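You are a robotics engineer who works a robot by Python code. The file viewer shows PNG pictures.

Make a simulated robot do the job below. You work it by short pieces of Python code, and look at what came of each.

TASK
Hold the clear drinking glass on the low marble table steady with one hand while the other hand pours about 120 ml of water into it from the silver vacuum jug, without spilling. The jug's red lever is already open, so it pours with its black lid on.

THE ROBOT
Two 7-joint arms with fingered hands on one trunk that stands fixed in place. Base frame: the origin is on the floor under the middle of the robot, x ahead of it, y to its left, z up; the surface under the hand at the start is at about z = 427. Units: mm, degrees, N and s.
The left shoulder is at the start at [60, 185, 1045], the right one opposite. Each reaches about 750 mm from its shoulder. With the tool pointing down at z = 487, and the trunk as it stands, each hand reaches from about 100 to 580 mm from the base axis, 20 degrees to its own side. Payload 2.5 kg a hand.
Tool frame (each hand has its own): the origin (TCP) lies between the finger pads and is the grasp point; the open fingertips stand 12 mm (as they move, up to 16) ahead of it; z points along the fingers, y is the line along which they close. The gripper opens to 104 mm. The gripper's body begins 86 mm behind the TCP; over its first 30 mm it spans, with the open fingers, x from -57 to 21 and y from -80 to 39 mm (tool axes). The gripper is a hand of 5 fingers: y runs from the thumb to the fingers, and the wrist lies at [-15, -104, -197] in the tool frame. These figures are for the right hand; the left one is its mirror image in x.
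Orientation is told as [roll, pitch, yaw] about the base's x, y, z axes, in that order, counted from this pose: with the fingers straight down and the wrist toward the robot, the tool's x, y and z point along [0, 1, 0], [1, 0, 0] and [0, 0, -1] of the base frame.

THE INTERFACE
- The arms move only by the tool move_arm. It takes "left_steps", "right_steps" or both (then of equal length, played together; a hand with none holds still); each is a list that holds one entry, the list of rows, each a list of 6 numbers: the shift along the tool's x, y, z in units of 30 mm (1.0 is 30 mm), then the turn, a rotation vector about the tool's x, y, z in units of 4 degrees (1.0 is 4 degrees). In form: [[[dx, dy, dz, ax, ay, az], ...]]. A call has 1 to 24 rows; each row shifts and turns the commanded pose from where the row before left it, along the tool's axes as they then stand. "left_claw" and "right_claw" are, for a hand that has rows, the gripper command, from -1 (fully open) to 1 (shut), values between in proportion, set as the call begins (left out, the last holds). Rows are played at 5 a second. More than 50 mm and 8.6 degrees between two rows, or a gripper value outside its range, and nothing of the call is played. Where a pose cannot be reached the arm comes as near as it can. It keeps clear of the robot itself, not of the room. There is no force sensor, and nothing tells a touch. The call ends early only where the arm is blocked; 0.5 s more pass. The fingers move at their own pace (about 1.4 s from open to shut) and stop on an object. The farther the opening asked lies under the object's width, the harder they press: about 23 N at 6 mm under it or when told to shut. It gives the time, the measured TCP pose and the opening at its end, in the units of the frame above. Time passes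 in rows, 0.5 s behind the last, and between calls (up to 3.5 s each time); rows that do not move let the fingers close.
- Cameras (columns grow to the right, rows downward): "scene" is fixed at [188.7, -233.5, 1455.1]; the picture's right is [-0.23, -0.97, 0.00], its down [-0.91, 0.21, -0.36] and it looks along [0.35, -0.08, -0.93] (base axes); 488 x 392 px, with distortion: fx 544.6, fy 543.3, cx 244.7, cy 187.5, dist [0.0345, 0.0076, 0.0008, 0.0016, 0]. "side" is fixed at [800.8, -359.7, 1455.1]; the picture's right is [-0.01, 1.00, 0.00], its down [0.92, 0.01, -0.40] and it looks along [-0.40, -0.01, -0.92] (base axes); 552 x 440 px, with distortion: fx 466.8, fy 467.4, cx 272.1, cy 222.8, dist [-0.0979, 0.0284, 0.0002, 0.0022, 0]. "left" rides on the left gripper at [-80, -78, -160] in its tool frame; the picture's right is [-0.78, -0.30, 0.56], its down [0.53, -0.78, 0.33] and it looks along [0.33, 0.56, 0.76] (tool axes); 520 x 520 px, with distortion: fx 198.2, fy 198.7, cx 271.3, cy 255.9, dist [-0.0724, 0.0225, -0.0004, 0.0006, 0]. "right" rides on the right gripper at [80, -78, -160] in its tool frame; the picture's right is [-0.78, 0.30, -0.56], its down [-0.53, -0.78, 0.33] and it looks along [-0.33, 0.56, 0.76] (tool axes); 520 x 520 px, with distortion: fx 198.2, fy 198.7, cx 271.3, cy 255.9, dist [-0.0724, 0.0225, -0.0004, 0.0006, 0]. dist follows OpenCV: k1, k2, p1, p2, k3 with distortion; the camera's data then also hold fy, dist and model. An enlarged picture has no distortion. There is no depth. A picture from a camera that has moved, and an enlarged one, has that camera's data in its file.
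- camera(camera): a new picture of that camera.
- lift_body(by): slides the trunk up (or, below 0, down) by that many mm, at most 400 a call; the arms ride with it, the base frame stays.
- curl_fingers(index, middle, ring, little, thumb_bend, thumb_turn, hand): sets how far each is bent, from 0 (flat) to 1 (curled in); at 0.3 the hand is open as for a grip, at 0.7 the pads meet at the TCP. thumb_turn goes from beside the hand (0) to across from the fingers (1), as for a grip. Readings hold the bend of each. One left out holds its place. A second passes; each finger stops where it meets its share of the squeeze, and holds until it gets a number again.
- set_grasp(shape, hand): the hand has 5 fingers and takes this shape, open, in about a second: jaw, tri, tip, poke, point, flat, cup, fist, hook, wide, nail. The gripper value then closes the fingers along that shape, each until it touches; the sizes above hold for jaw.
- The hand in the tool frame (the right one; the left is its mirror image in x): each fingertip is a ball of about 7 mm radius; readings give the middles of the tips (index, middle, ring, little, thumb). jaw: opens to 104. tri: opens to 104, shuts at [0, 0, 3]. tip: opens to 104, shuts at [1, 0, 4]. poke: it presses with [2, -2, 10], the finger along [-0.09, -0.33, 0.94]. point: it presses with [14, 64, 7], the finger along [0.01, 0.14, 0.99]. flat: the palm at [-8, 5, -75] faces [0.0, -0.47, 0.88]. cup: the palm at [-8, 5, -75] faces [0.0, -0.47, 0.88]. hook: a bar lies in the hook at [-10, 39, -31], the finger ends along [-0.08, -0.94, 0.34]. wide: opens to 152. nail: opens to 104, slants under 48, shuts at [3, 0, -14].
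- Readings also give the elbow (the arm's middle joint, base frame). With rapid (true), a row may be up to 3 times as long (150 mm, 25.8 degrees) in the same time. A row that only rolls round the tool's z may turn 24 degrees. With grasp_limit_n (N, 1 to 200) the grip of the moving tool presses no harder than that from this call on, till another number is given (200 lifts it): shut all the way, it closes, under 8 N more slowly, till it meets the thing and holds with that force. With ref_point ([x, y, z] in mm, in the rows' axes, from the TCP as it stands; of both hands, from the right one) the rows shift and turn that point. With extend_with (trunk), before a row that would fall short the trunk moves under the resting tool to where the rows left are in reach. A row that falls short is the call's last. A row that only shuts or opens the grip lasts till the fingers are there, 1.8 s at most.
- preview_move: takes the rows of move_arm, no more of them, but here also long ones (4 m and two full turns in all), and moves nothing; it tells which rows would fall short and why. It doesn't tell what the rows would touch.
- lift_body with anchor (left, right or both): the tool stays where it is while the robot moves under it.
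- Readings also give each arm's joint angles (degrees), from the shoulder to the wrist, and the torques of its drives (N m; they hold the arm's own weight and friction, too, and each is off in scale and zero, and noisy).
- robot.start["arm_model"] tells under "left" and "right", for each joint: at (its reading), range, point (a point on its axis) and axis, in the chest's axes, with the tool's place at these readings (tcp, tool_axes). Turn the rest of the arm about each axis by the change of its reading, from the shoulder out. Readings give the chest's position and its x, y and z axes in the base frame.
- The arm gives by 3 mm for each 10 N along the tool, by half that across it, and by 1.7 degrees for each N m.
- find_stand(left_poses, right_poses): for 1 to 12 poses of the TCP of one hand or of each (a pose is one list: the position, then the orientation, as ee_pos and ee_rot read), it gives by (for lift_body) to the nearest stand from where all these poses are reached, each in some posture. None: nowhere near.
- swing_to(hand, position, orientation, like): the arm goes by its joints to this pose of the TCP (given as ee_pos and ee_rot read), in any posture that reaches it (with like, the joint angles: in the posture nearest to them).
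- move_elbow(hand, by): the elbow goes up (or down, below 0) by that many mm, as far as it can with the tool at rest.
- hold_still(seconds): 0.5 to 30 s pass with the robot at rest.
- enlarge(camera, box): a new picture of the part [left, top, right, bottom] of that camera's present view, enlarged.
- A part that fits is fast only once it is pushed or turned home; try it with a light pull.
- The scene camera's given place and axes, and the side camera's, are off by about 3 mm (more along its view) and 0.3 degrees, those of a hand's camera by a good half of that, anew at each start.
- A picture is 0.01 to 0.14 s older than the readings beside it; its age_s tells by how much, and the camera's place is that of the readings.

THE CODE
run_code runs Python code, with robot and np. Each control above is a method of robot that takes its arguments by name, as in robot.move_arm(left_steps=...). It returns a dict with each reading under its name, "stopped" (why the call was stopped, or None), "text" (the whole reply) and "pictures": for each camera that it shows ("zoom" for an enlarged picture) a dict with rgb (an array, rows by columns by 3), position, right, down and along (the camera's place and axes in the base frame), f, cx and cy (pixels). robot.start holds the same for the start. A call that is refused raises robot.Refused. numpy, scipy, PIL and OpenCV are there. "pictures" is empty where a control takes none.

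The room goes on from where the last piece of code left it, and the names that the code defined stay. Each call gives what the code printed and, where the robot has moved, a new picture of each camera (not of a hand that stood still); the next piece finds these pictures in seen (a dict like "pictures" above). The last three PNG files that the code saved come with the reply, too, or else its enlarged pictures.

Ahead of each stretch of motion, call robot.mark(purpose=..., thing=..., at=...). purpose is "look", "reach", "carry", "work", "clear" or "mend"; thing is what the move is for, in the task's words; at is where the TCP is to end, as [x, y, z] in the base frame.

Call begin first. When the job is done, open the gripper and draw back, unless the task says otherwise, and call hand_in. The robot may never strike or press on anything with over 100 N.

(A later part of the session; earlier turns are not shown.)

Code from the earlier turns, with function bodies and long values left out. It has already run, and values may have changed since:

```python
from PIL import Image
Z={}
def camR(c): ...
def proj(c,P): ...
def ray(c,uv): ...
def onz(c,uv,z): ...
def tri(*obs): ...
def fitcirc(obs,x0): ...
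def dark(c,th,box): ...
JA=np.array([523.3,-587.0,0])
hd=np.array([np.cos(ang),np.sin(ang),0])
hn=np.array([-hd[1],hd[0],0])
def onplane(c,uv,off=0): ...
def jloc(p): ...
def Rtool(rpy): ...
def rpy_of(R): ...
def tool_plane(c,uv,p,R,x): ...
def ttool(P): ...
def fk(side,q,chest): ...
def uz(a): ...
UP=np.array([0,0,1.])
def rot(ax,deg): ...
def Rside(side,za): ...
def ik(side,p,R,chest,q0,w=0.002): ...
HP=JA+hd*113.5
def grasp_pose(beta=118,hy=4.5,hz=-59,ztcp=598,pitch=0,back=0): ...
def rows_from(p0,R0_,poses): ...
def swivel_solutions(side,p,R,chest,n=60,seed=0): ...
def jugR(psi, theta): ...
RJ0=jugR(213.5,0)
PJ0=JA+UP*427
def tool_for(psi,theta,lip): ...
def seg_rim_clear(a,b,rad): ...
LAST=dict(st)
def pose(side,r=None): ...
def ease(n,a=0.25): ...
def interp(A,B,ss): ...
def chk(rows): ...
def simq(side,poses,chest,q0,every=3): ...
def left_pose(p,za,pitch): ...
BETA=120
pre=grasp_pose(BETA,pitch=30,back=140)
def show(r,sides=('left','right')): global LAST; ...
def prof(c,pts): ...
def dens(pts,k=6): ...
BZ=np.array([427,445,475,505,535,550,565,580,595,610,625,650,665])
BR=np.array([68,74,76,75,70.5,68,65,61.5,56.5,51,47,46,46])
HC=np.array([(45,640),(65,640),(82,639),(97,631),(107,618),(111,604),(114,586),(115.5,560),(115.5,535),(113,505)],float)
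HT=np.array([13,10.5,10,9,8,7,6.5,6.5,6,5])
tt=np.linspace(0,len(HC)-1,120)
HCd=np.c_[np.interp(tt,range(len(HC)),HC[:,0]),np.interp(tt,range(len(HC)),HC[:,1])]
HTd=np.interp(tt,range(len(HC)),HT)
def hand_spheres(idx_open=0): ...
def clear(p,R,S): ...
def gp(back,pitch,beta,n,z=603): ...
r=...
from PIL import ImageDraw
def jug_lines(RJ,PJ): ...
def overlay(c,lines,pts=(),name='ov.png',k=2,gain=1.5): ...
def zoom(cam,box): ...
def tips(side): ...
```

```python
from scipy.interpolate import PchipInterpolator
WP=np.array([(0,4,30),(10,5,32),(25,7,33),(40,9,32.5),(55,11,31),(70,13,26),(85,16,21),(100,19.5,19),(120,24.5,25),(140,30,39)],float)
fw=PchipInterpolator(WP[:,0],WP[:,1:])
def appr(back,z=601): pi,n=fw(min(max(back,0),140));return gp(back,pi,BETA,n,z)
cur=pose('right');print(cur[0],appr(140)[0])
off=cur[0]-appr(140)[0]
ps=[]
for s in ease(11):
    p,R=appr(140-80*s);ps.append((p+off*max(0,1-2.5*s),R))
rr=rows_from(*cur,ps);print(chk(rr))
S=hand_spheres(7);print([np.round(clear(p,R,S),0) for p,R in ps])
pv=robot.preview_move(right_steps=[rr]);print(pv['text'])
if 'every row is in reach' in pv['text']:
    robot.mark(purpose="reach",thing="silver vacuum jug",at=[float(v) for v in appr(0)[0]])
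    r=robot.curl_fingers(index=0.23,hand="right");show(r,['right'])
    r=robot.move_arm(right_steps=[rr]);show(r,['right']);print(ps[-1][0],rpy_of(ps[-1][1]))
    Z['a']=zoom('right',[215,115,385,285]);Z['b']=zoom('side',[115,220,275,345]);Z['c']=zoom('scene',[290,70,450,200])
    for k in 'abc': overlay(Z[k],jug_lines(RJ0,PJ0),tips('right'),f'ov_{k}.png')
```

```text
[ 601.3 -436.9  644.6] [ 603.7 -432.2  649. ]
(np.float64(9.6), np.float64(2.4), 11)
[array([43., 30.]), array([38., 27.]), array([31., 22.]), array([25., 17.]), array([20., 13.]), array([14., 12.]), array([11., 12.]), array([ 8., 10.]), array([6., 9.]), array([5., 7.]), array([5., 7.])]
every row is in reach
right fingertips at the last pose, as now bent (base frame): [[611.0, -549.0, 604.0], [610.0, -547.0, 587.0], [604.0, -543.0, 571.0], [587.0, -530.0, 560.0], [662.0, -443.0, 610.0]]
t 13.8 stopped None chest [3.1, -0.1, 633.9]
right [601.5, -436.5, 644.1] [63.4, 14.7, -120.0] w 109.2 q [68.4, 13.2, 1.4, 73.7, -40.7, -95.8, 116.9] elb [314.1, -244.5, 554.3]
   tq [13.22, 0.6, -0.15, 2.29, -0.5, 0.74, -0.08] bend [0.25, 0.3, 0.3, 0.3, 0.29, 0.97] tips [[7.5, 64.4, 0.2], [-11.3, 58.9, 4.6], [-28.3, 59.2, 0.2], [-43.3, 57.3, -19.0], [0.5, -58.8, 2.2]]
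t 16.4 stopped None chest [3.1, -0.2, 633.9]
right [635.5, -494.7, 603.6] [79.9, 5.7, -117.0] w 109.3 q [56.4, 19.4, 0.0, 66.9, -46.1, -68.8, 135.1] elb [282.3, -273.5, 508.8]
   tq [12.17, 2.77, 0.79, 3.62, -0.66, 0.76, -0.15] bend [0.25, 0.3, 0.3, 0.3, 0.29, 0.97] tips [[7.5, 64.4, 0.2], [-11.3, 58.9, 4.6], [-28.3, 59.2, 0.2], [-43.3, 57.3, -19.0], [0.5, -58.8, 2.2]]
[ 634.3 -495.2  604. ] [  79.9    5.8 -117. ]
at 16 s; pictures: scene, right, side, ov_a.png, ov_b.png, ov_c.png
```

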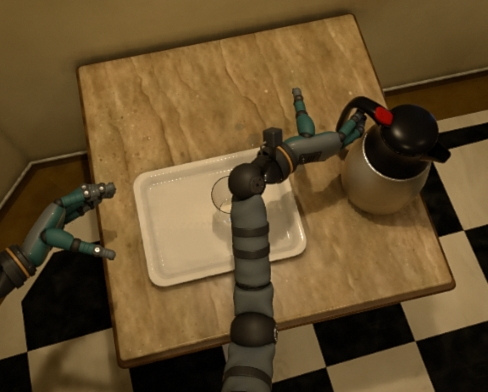

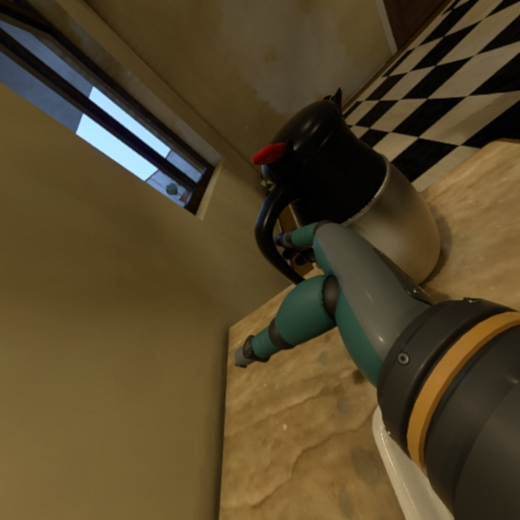

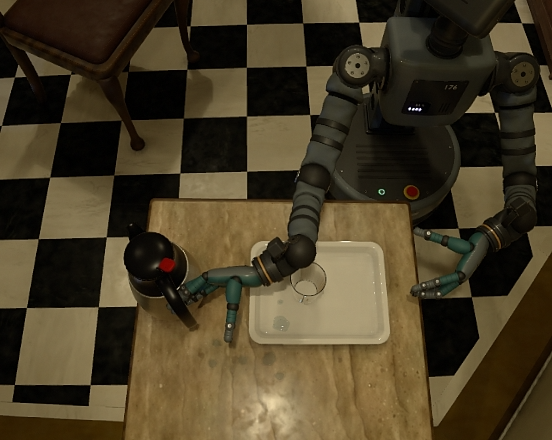

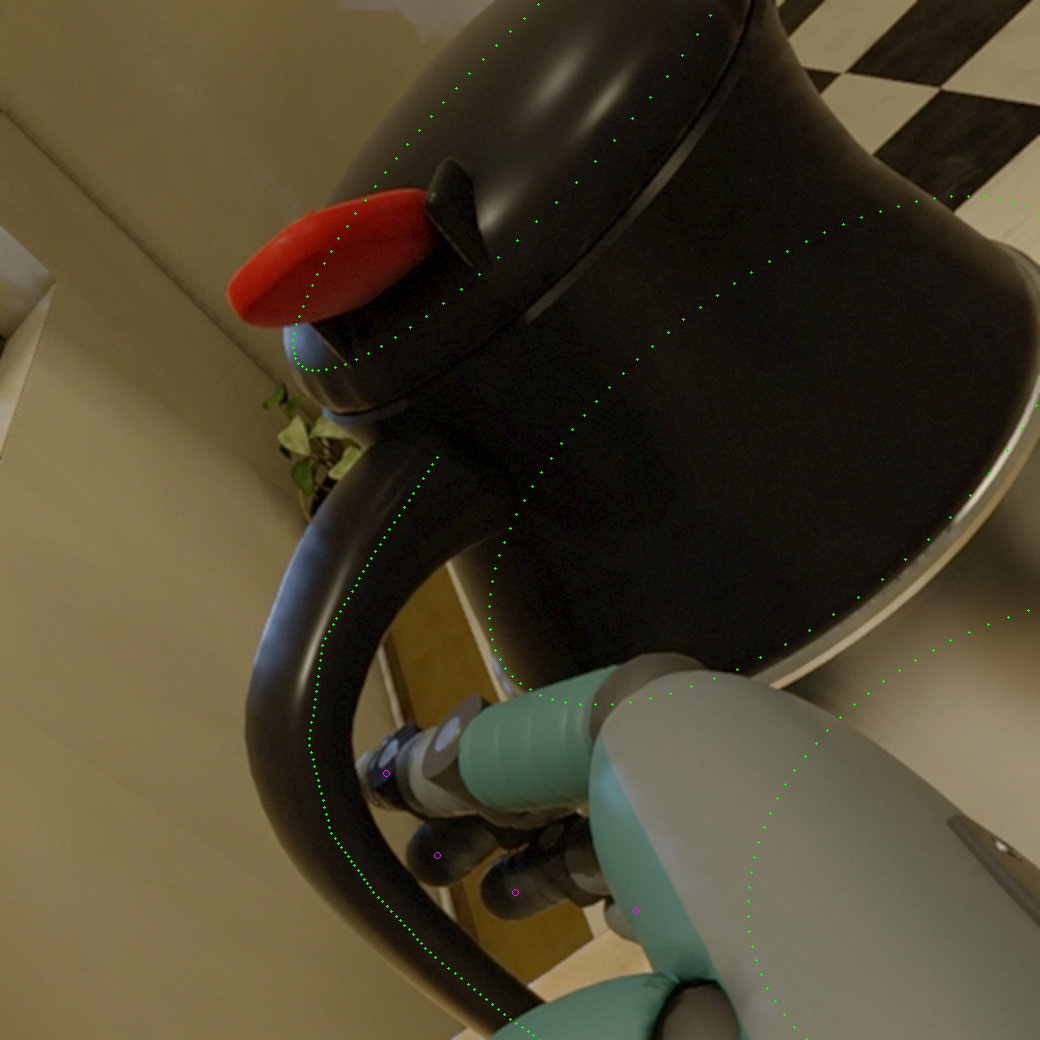

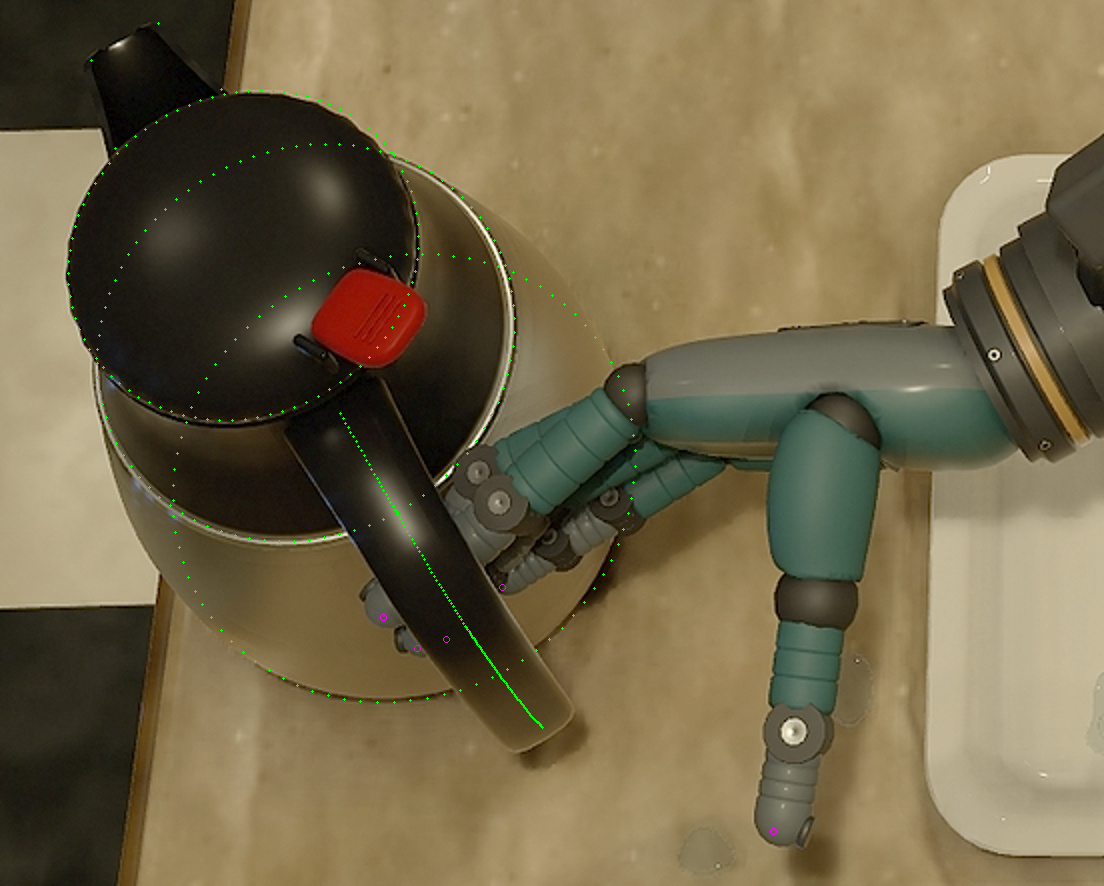

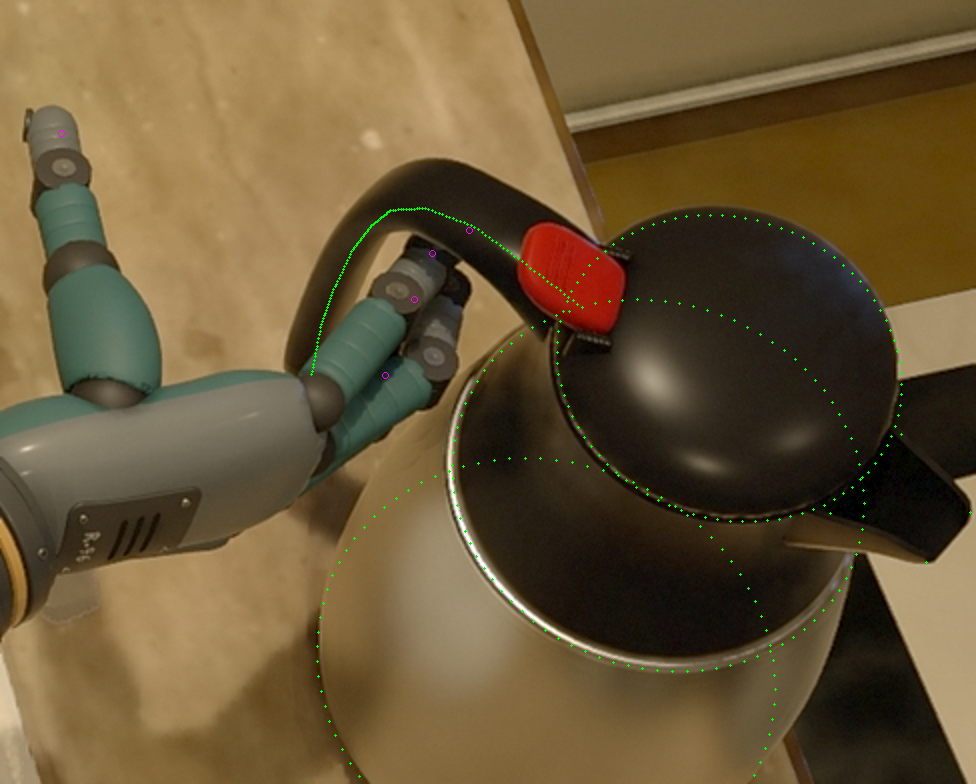

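```python
cur=pose('right');off=cur[0]-appr(60)[0]
ps=[]
for s in ease(11):
    p,R=appr(60-60*s,600);ps.append((p+off*max(0,1-3*s)-hn*3*s,R))
rr=rows_from(*cur,ps);print(chk(rr))
print([np.round(clear(p,R,S),0) for p,R in ps])
pv=robot.preview_move(right_steps=[rr]);print(pv['text'])
if 'every row is in reach' in pv['text']:
    r=robot.move_arm(right_steps=[rr]);show(r,['right']);print(ps[-1][0],rpy_of(ps[-1][1]))
    Z['a']=zoom('right',[205,135,395,325]);Z['b']=zoom('side',[105,235,265,370]);Z['c']=zoom('scene',[290,60,450,190])
    for k in 'abc': overlay(Z[k],jug_lines(RJ0,PJ0),tips('right'),f'ov_{k}.png')
```

```text
(np.float64(7.2), np.float64(0.9), 11)
[array([5., 7.]), array([4., 6.]), array([3., 5.]), array([2., 6.]), array([2., 6.]), array([3., 6.]), array([4., 6.]), array([5., 7.]), array([5., 6.]), array([4., 5.]), array([4., 4.])]
every row is in reach
right fingertips at the last pose, as now bent (base frame): [[639.0, -606.0, 602.0], [645.0, -602.0, 584.0], [641.0, -599.0, 568.0], [624.0, -588.0, 554.0], [696.0, -496.0, 599.0]]
t 19.2 stopped None chest [3.2, -0.3, 633.9]
right [668.5, -548.3, 597.8] [86.8, 1.9, -116.4] w 109.3 q [66.7, 23.6, -5.4, 37.3, -57.7, -50.6, 157.1] elb [294.3, -289.6, 555.5]
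   tq [13.07, 2.6, 0.85, 4.18, -0.7, 0.45, -0.16] bend [0.25, 0.3, 0.3, 0.3, 0.29, 0.97] tips [[7.5, 64.4, 0.2], [-11.3, 58.9, 4.6], [-28.3, 59.2, 0.2], [-43.3, 57.3, -19.0], [0.5, -58.8, 2.2]]
[ 669.5 -547.9  596.8] [  86.5    2.  -116.6]
at 19 s; pictures: scene, right, side, ov_a.png, ov_b.png, ov_c.png
```

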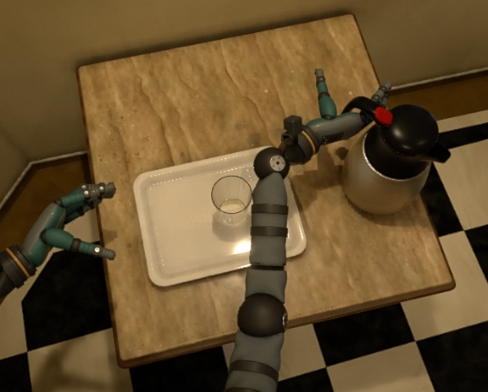

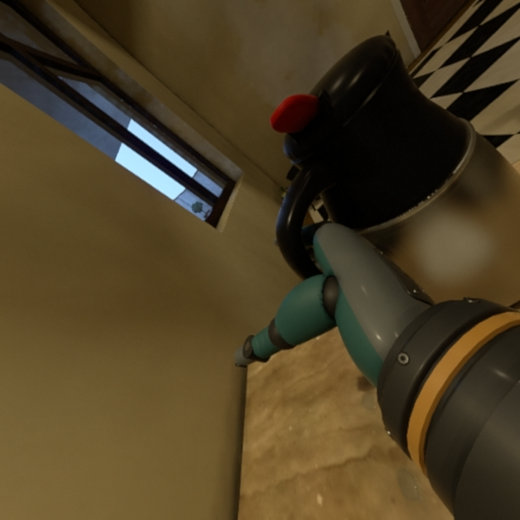

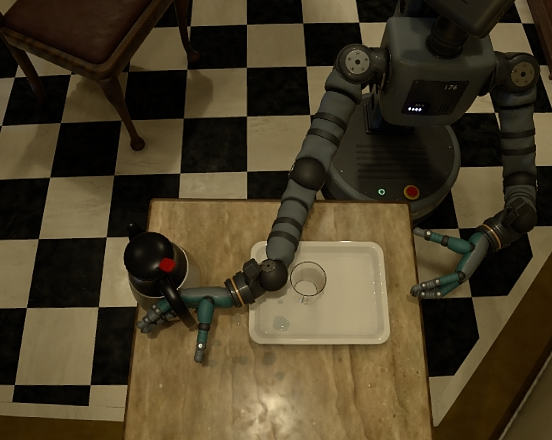

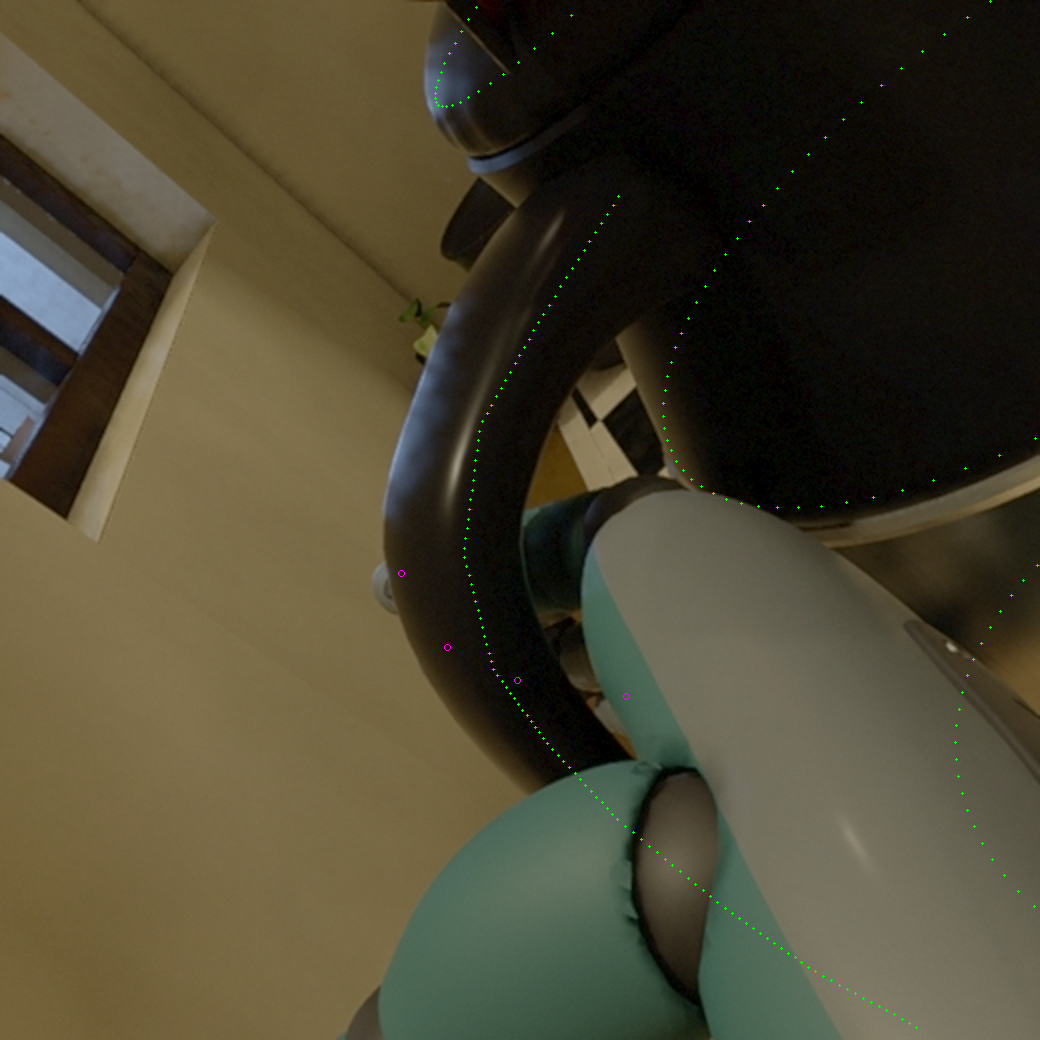

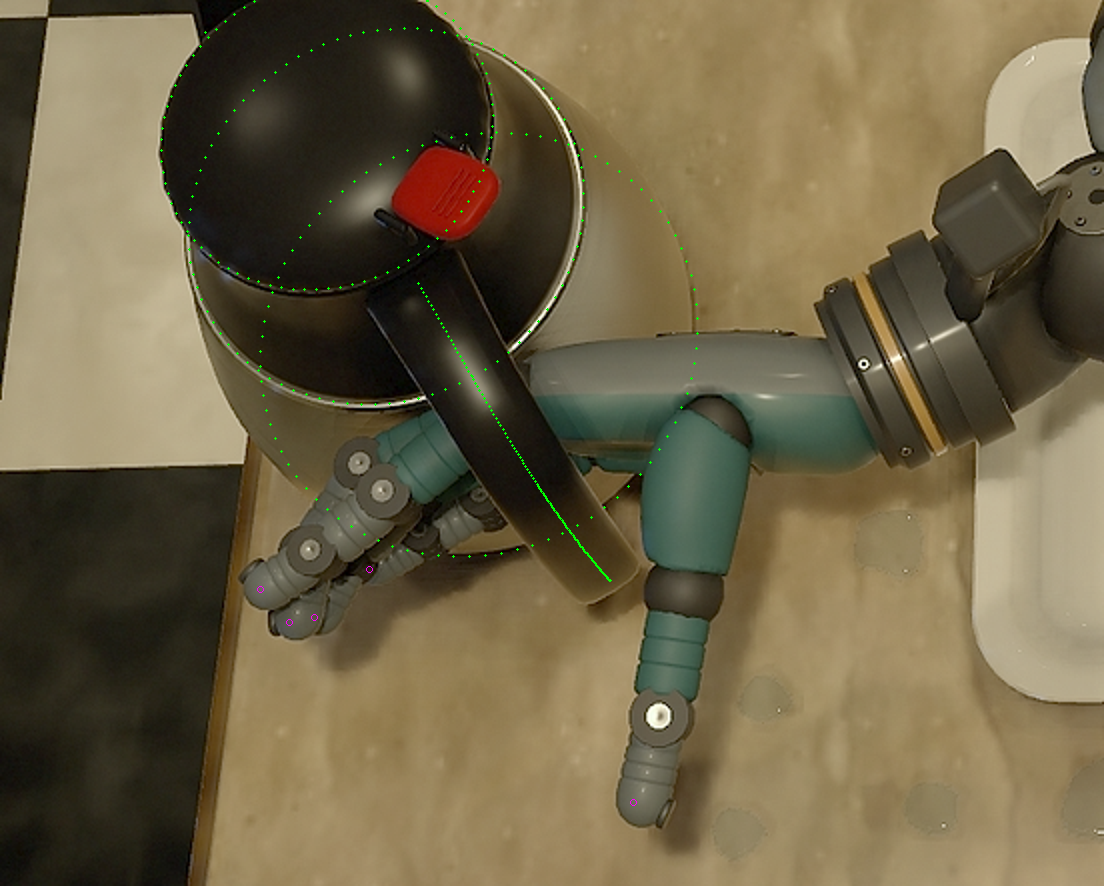

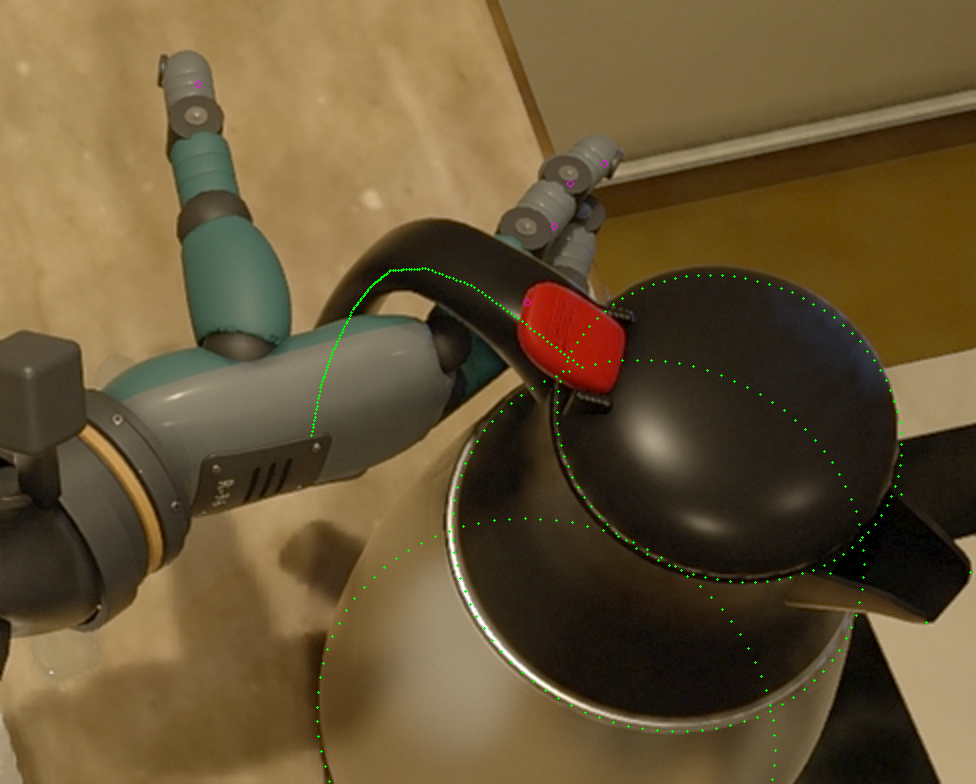

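```python
cur=pose('right')
piv=HP+UP*606;Q=rot(hd,-1.5)
tgt=(piv+Q@(cur[0]-piv)-hn*4+UP*1,Q@cur[1])
rr=rows_from(*cur,interp(cur,tgt,[0.5,1]))
r=robot.move_arm(right_steps=[rr]);show(r,['right'])
TQ0=np.array(r['right_joint torques']);GRASP0=pose('right')
r=robot.curl_fingers(index=1.0,middle=1.0,ring=1.0,little=1.0,hand="right");show(r,['right'])
Z['a']=zoom('right',[205,135,395,325]);Z['b']=zoom('side',[105,215,265,370]);Z['c']=zoom('scene',[290,60,470,220])
for k in 'abc': overlay(Z[k],jug_lines(RJ0,PJ0),tips('right'),f'ov_{k}.png')
```

```text
t 20.1 stopped None chest [3.2, -0.4, 633.9]
right [671.0, -551.2, 599.0] [87.9, 1.2, -116.4] w 109.3 q [67.7, 24.0, -6.6, 34.7, -59.8, -49.1, 160.4] elb [295.0, -291.2, 552.9]
   tq [13.02, 2.61, 0.74, 4.51, -0.69, 0.25, -0.1] bend [0.25, 0.3, 0.3, 0.3, 0.29, 0.97] tips [[7.5, 64.4, 0.2], [-11.3, 58.9, 4.6], [-28.3, 59.2, 0.2], [-43.3, 57.3, -19.0], [0.5, -58.8, 2.2]]
t 21.3 stopped None chest [3.2, -0.4, 633.9]
right [670.8, -551.4, 599.0] [87.9, 1.2, -116.4] w 68.9 q [67.7, 24.0, -6.6, 34.7, -59.8, -49.2, 160.4] elb [295.0, -291.2, 552.9]
   tq [13.4, 1.99, 0.49, 4.09, -0.76, 0.33, -0.07] bend [0.52, 0.65, 0.64, 0.61, 0.33, 0.97] tips [[9.1, 24.1, 7.6], [-10.5, 16.8, -0.2], [-28.1, 16.4, -0.6], [-45.0, 17.9, -9.7], [0.5, -58.8, 2.2]]
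at 21 s; pictures: scene, right, side, ov_a.png, ov_b.png, ov_c.png
```

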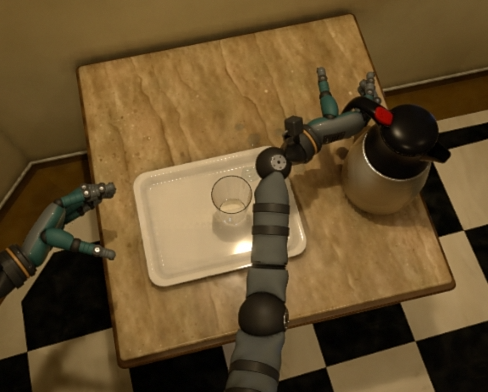

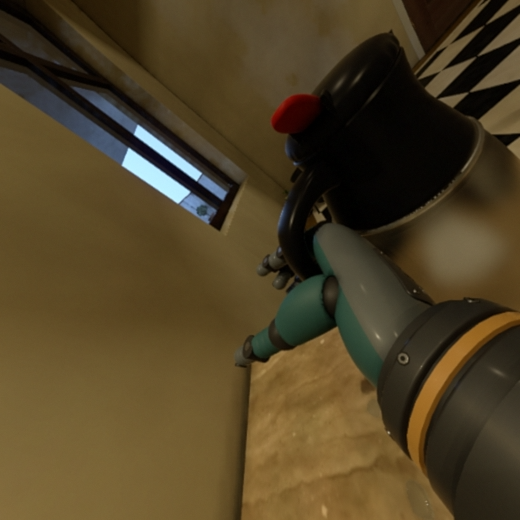

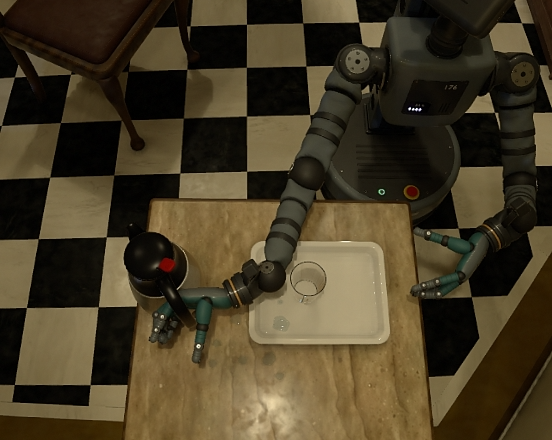

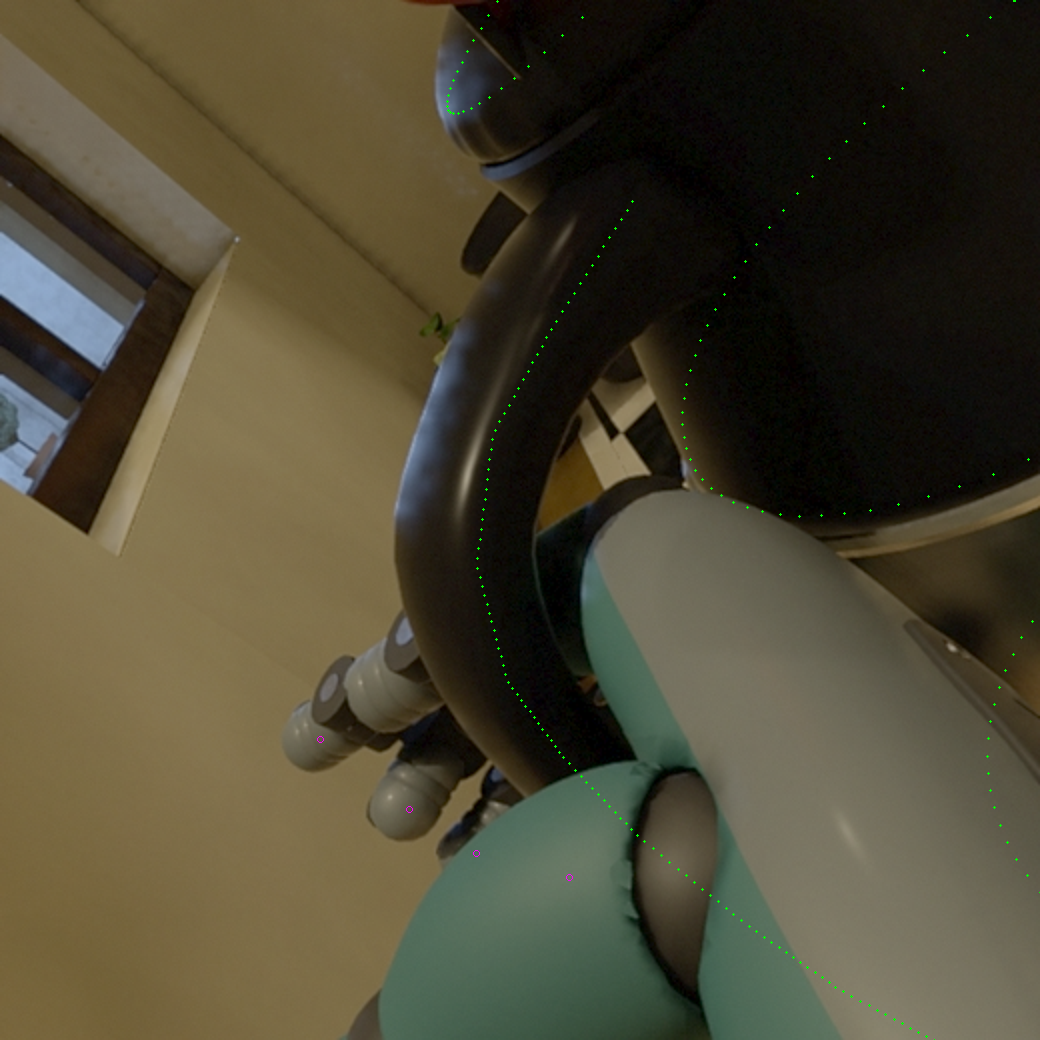

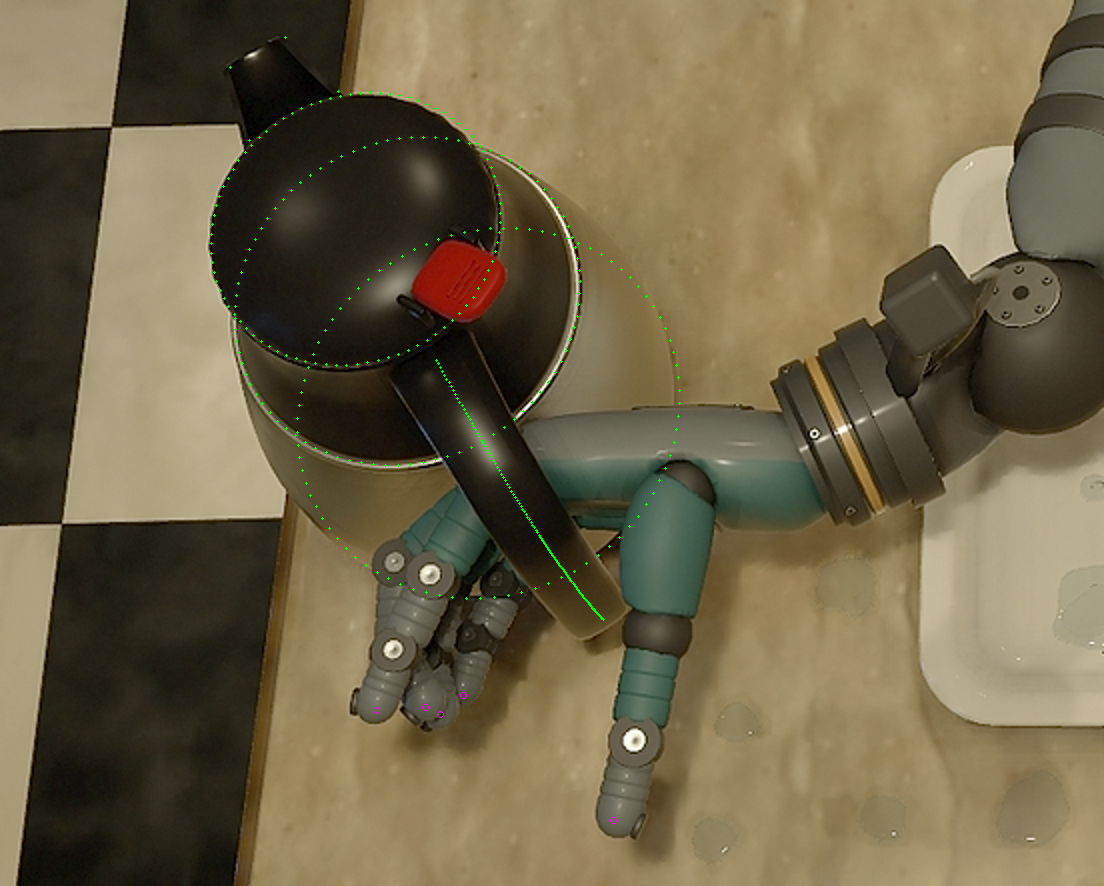

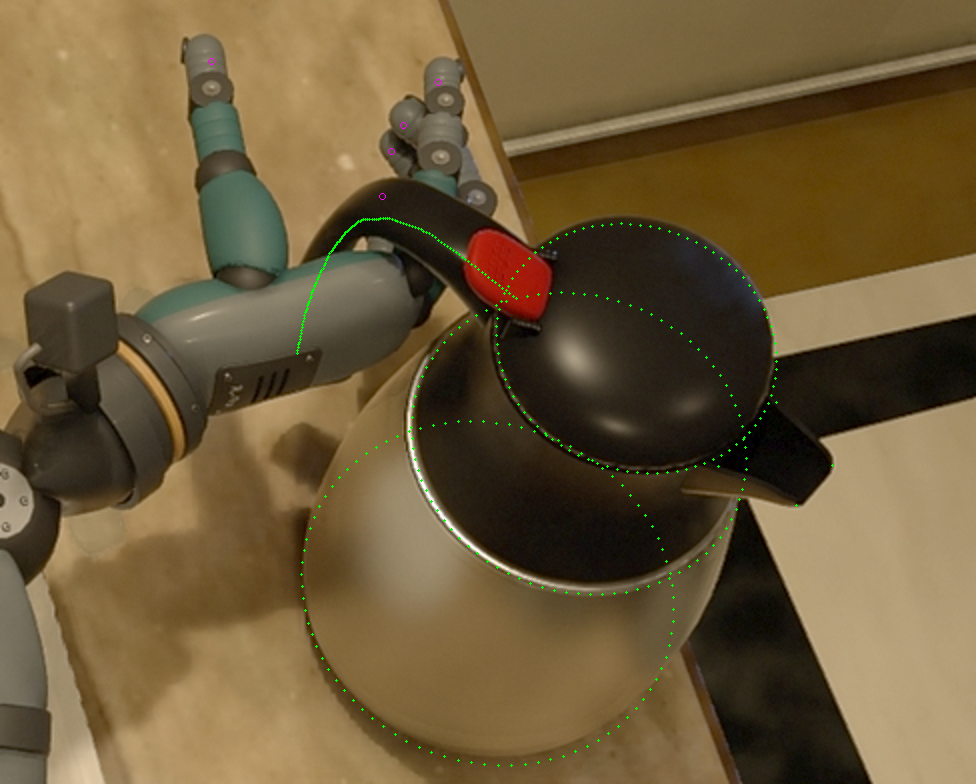

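```python
r=robot.camera(camera="side");print(r['text'])
Z['a']=zoom('right',[205,135,395,325]);Z['b']=zoom('side',[105,215,265,370]);Z['c']=zoom('scene',[290,60,470,220])
if 'right_bend' in r: show(r,['right'])
for k in 'abc': overlay(Z[k],jug_lines(RJ0,PJ0),tips('right'),f'ov_{k}.png')
```

```text
taken
at 21 s; pictures: ov_a.png, ov_b.png, ov_c.png
```

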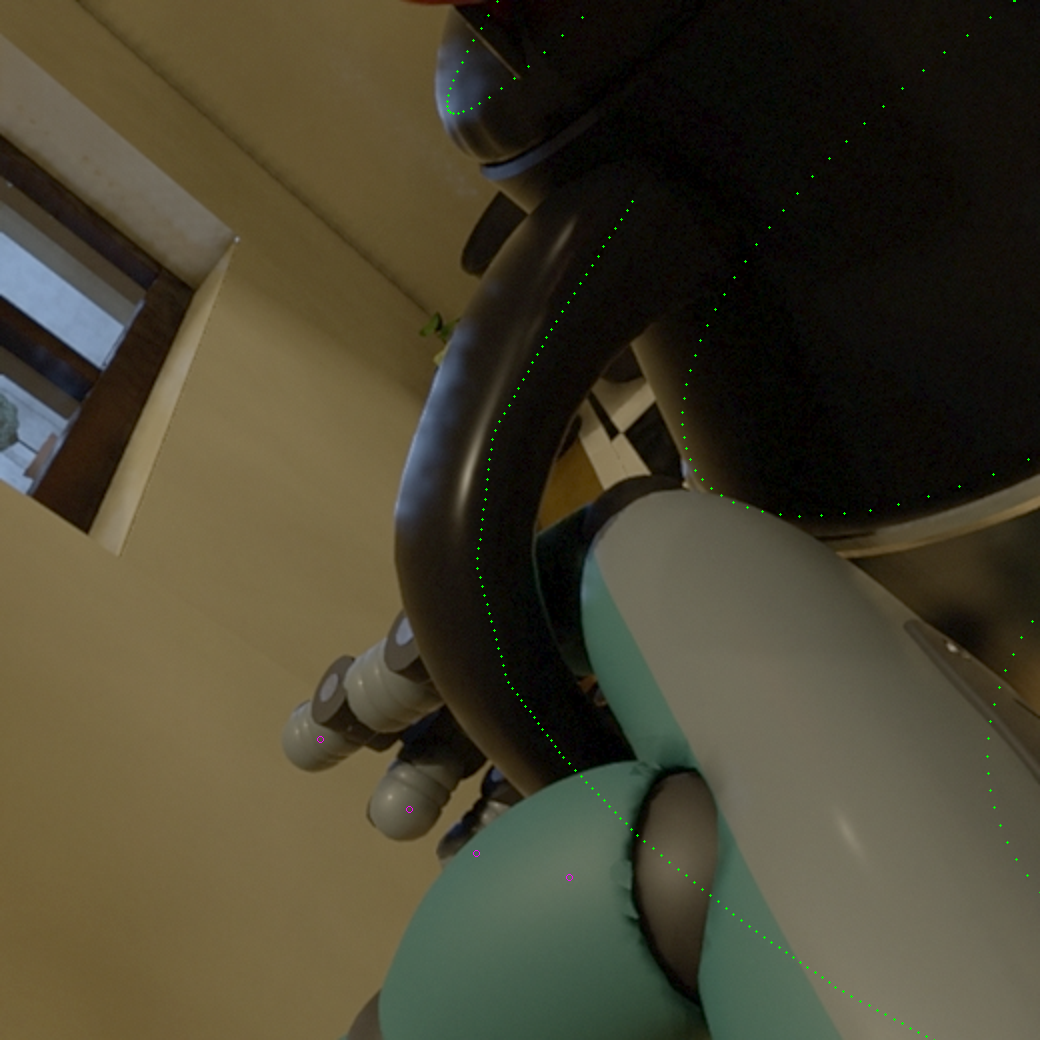

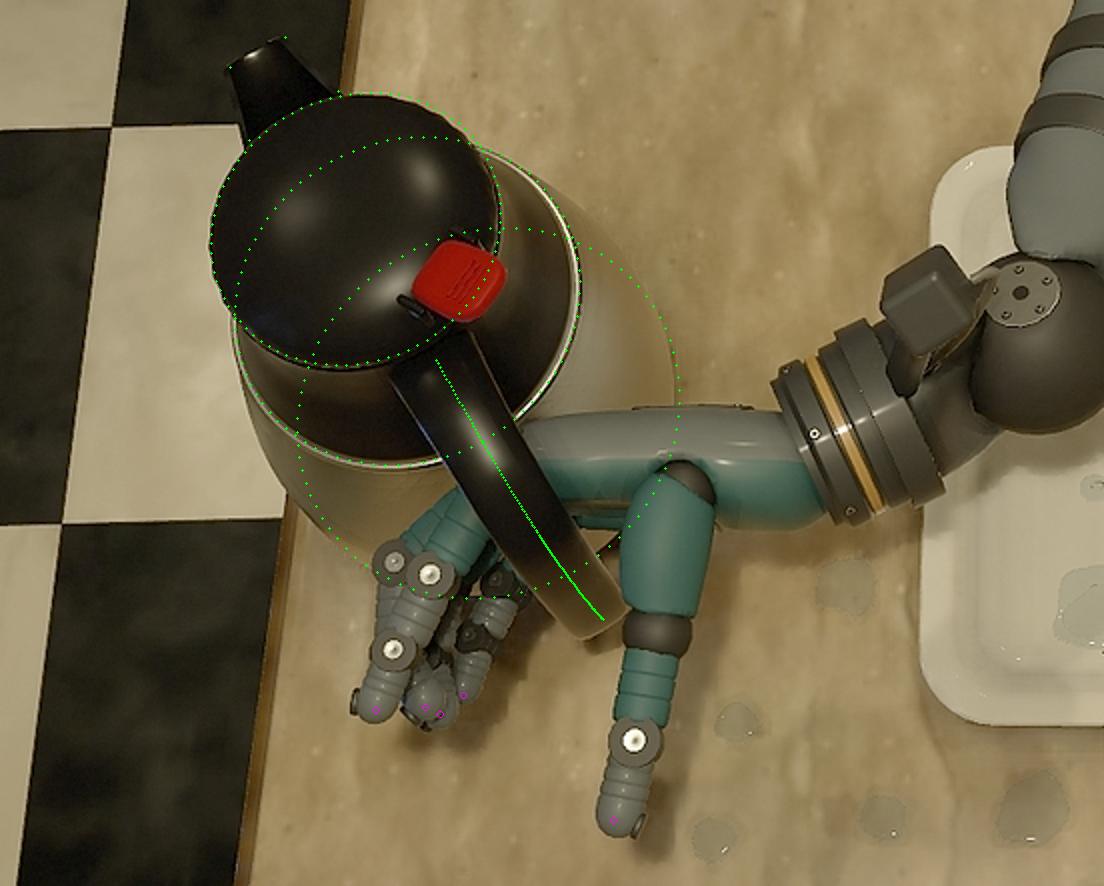

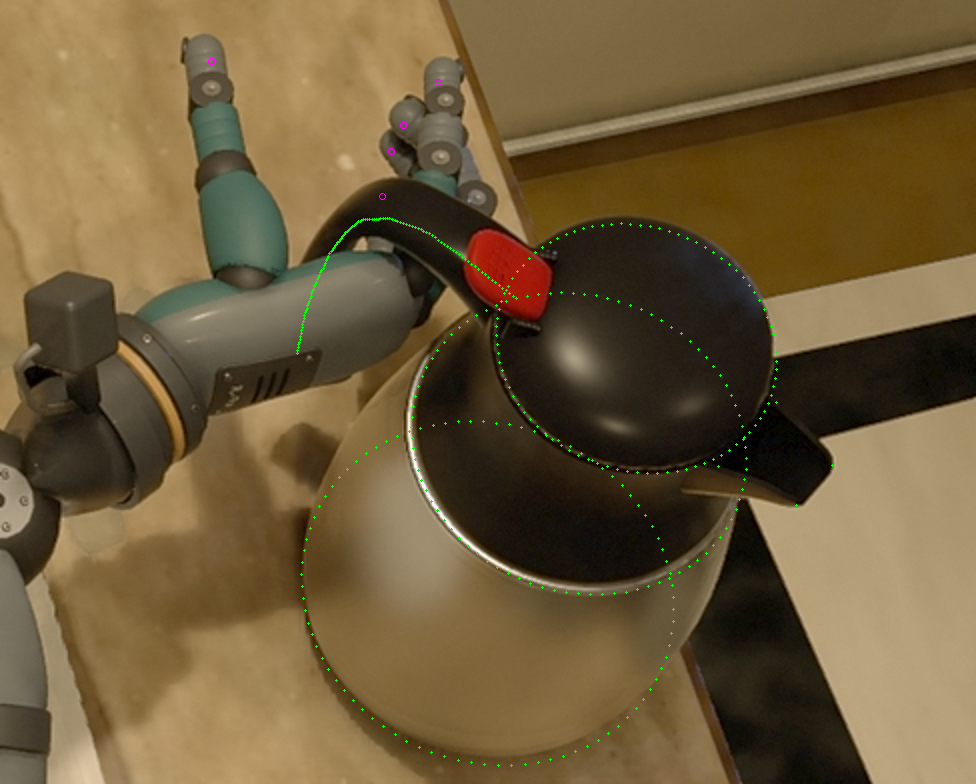

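```python
r=robot.hold_still(seconds=1.5);show(r,['right'])
def look3():
    Z['a']=zoom('right',[205,135,395,325]);Z['b']=zoom('side',[105,215,265,370]);Z['c']=zoom('scene',[290,60,470,220])
    for k in 'abc': overlay(Z[k],jug_lines(RJ0,PJ0),tips('right'),f'ov_{k}.png')
look3()
```

```text
t 22.8 stopped None chest [3.2, -1.5, 633.1]
right [670.6, -551.4, 598.8] [87.9, 1.0, -116.3] w 57.3 q [67.4, 24.2, -6.6, 35.0, -59.7, -48.9, 160.2] elb [295.1, -294.4, 559.5]
   tq [13.64, 0.83, -0.02, 4.85, -0.59, 0.78, -0.02] bend [0.61, 0.9, 0.87, 0.81, 0.33, 0.98] tips [[7.8, 12.1, 6.9], [-8.6, -20.0, -39.7], [-22.4, -24.8, -35.1], [-34.3, -15.8, -25.5], [-0.6, -59.6, 1.4]]
at 23 s; pictures: scene, right, side, ov_a.png, ov_b.png, ov_c.png
```

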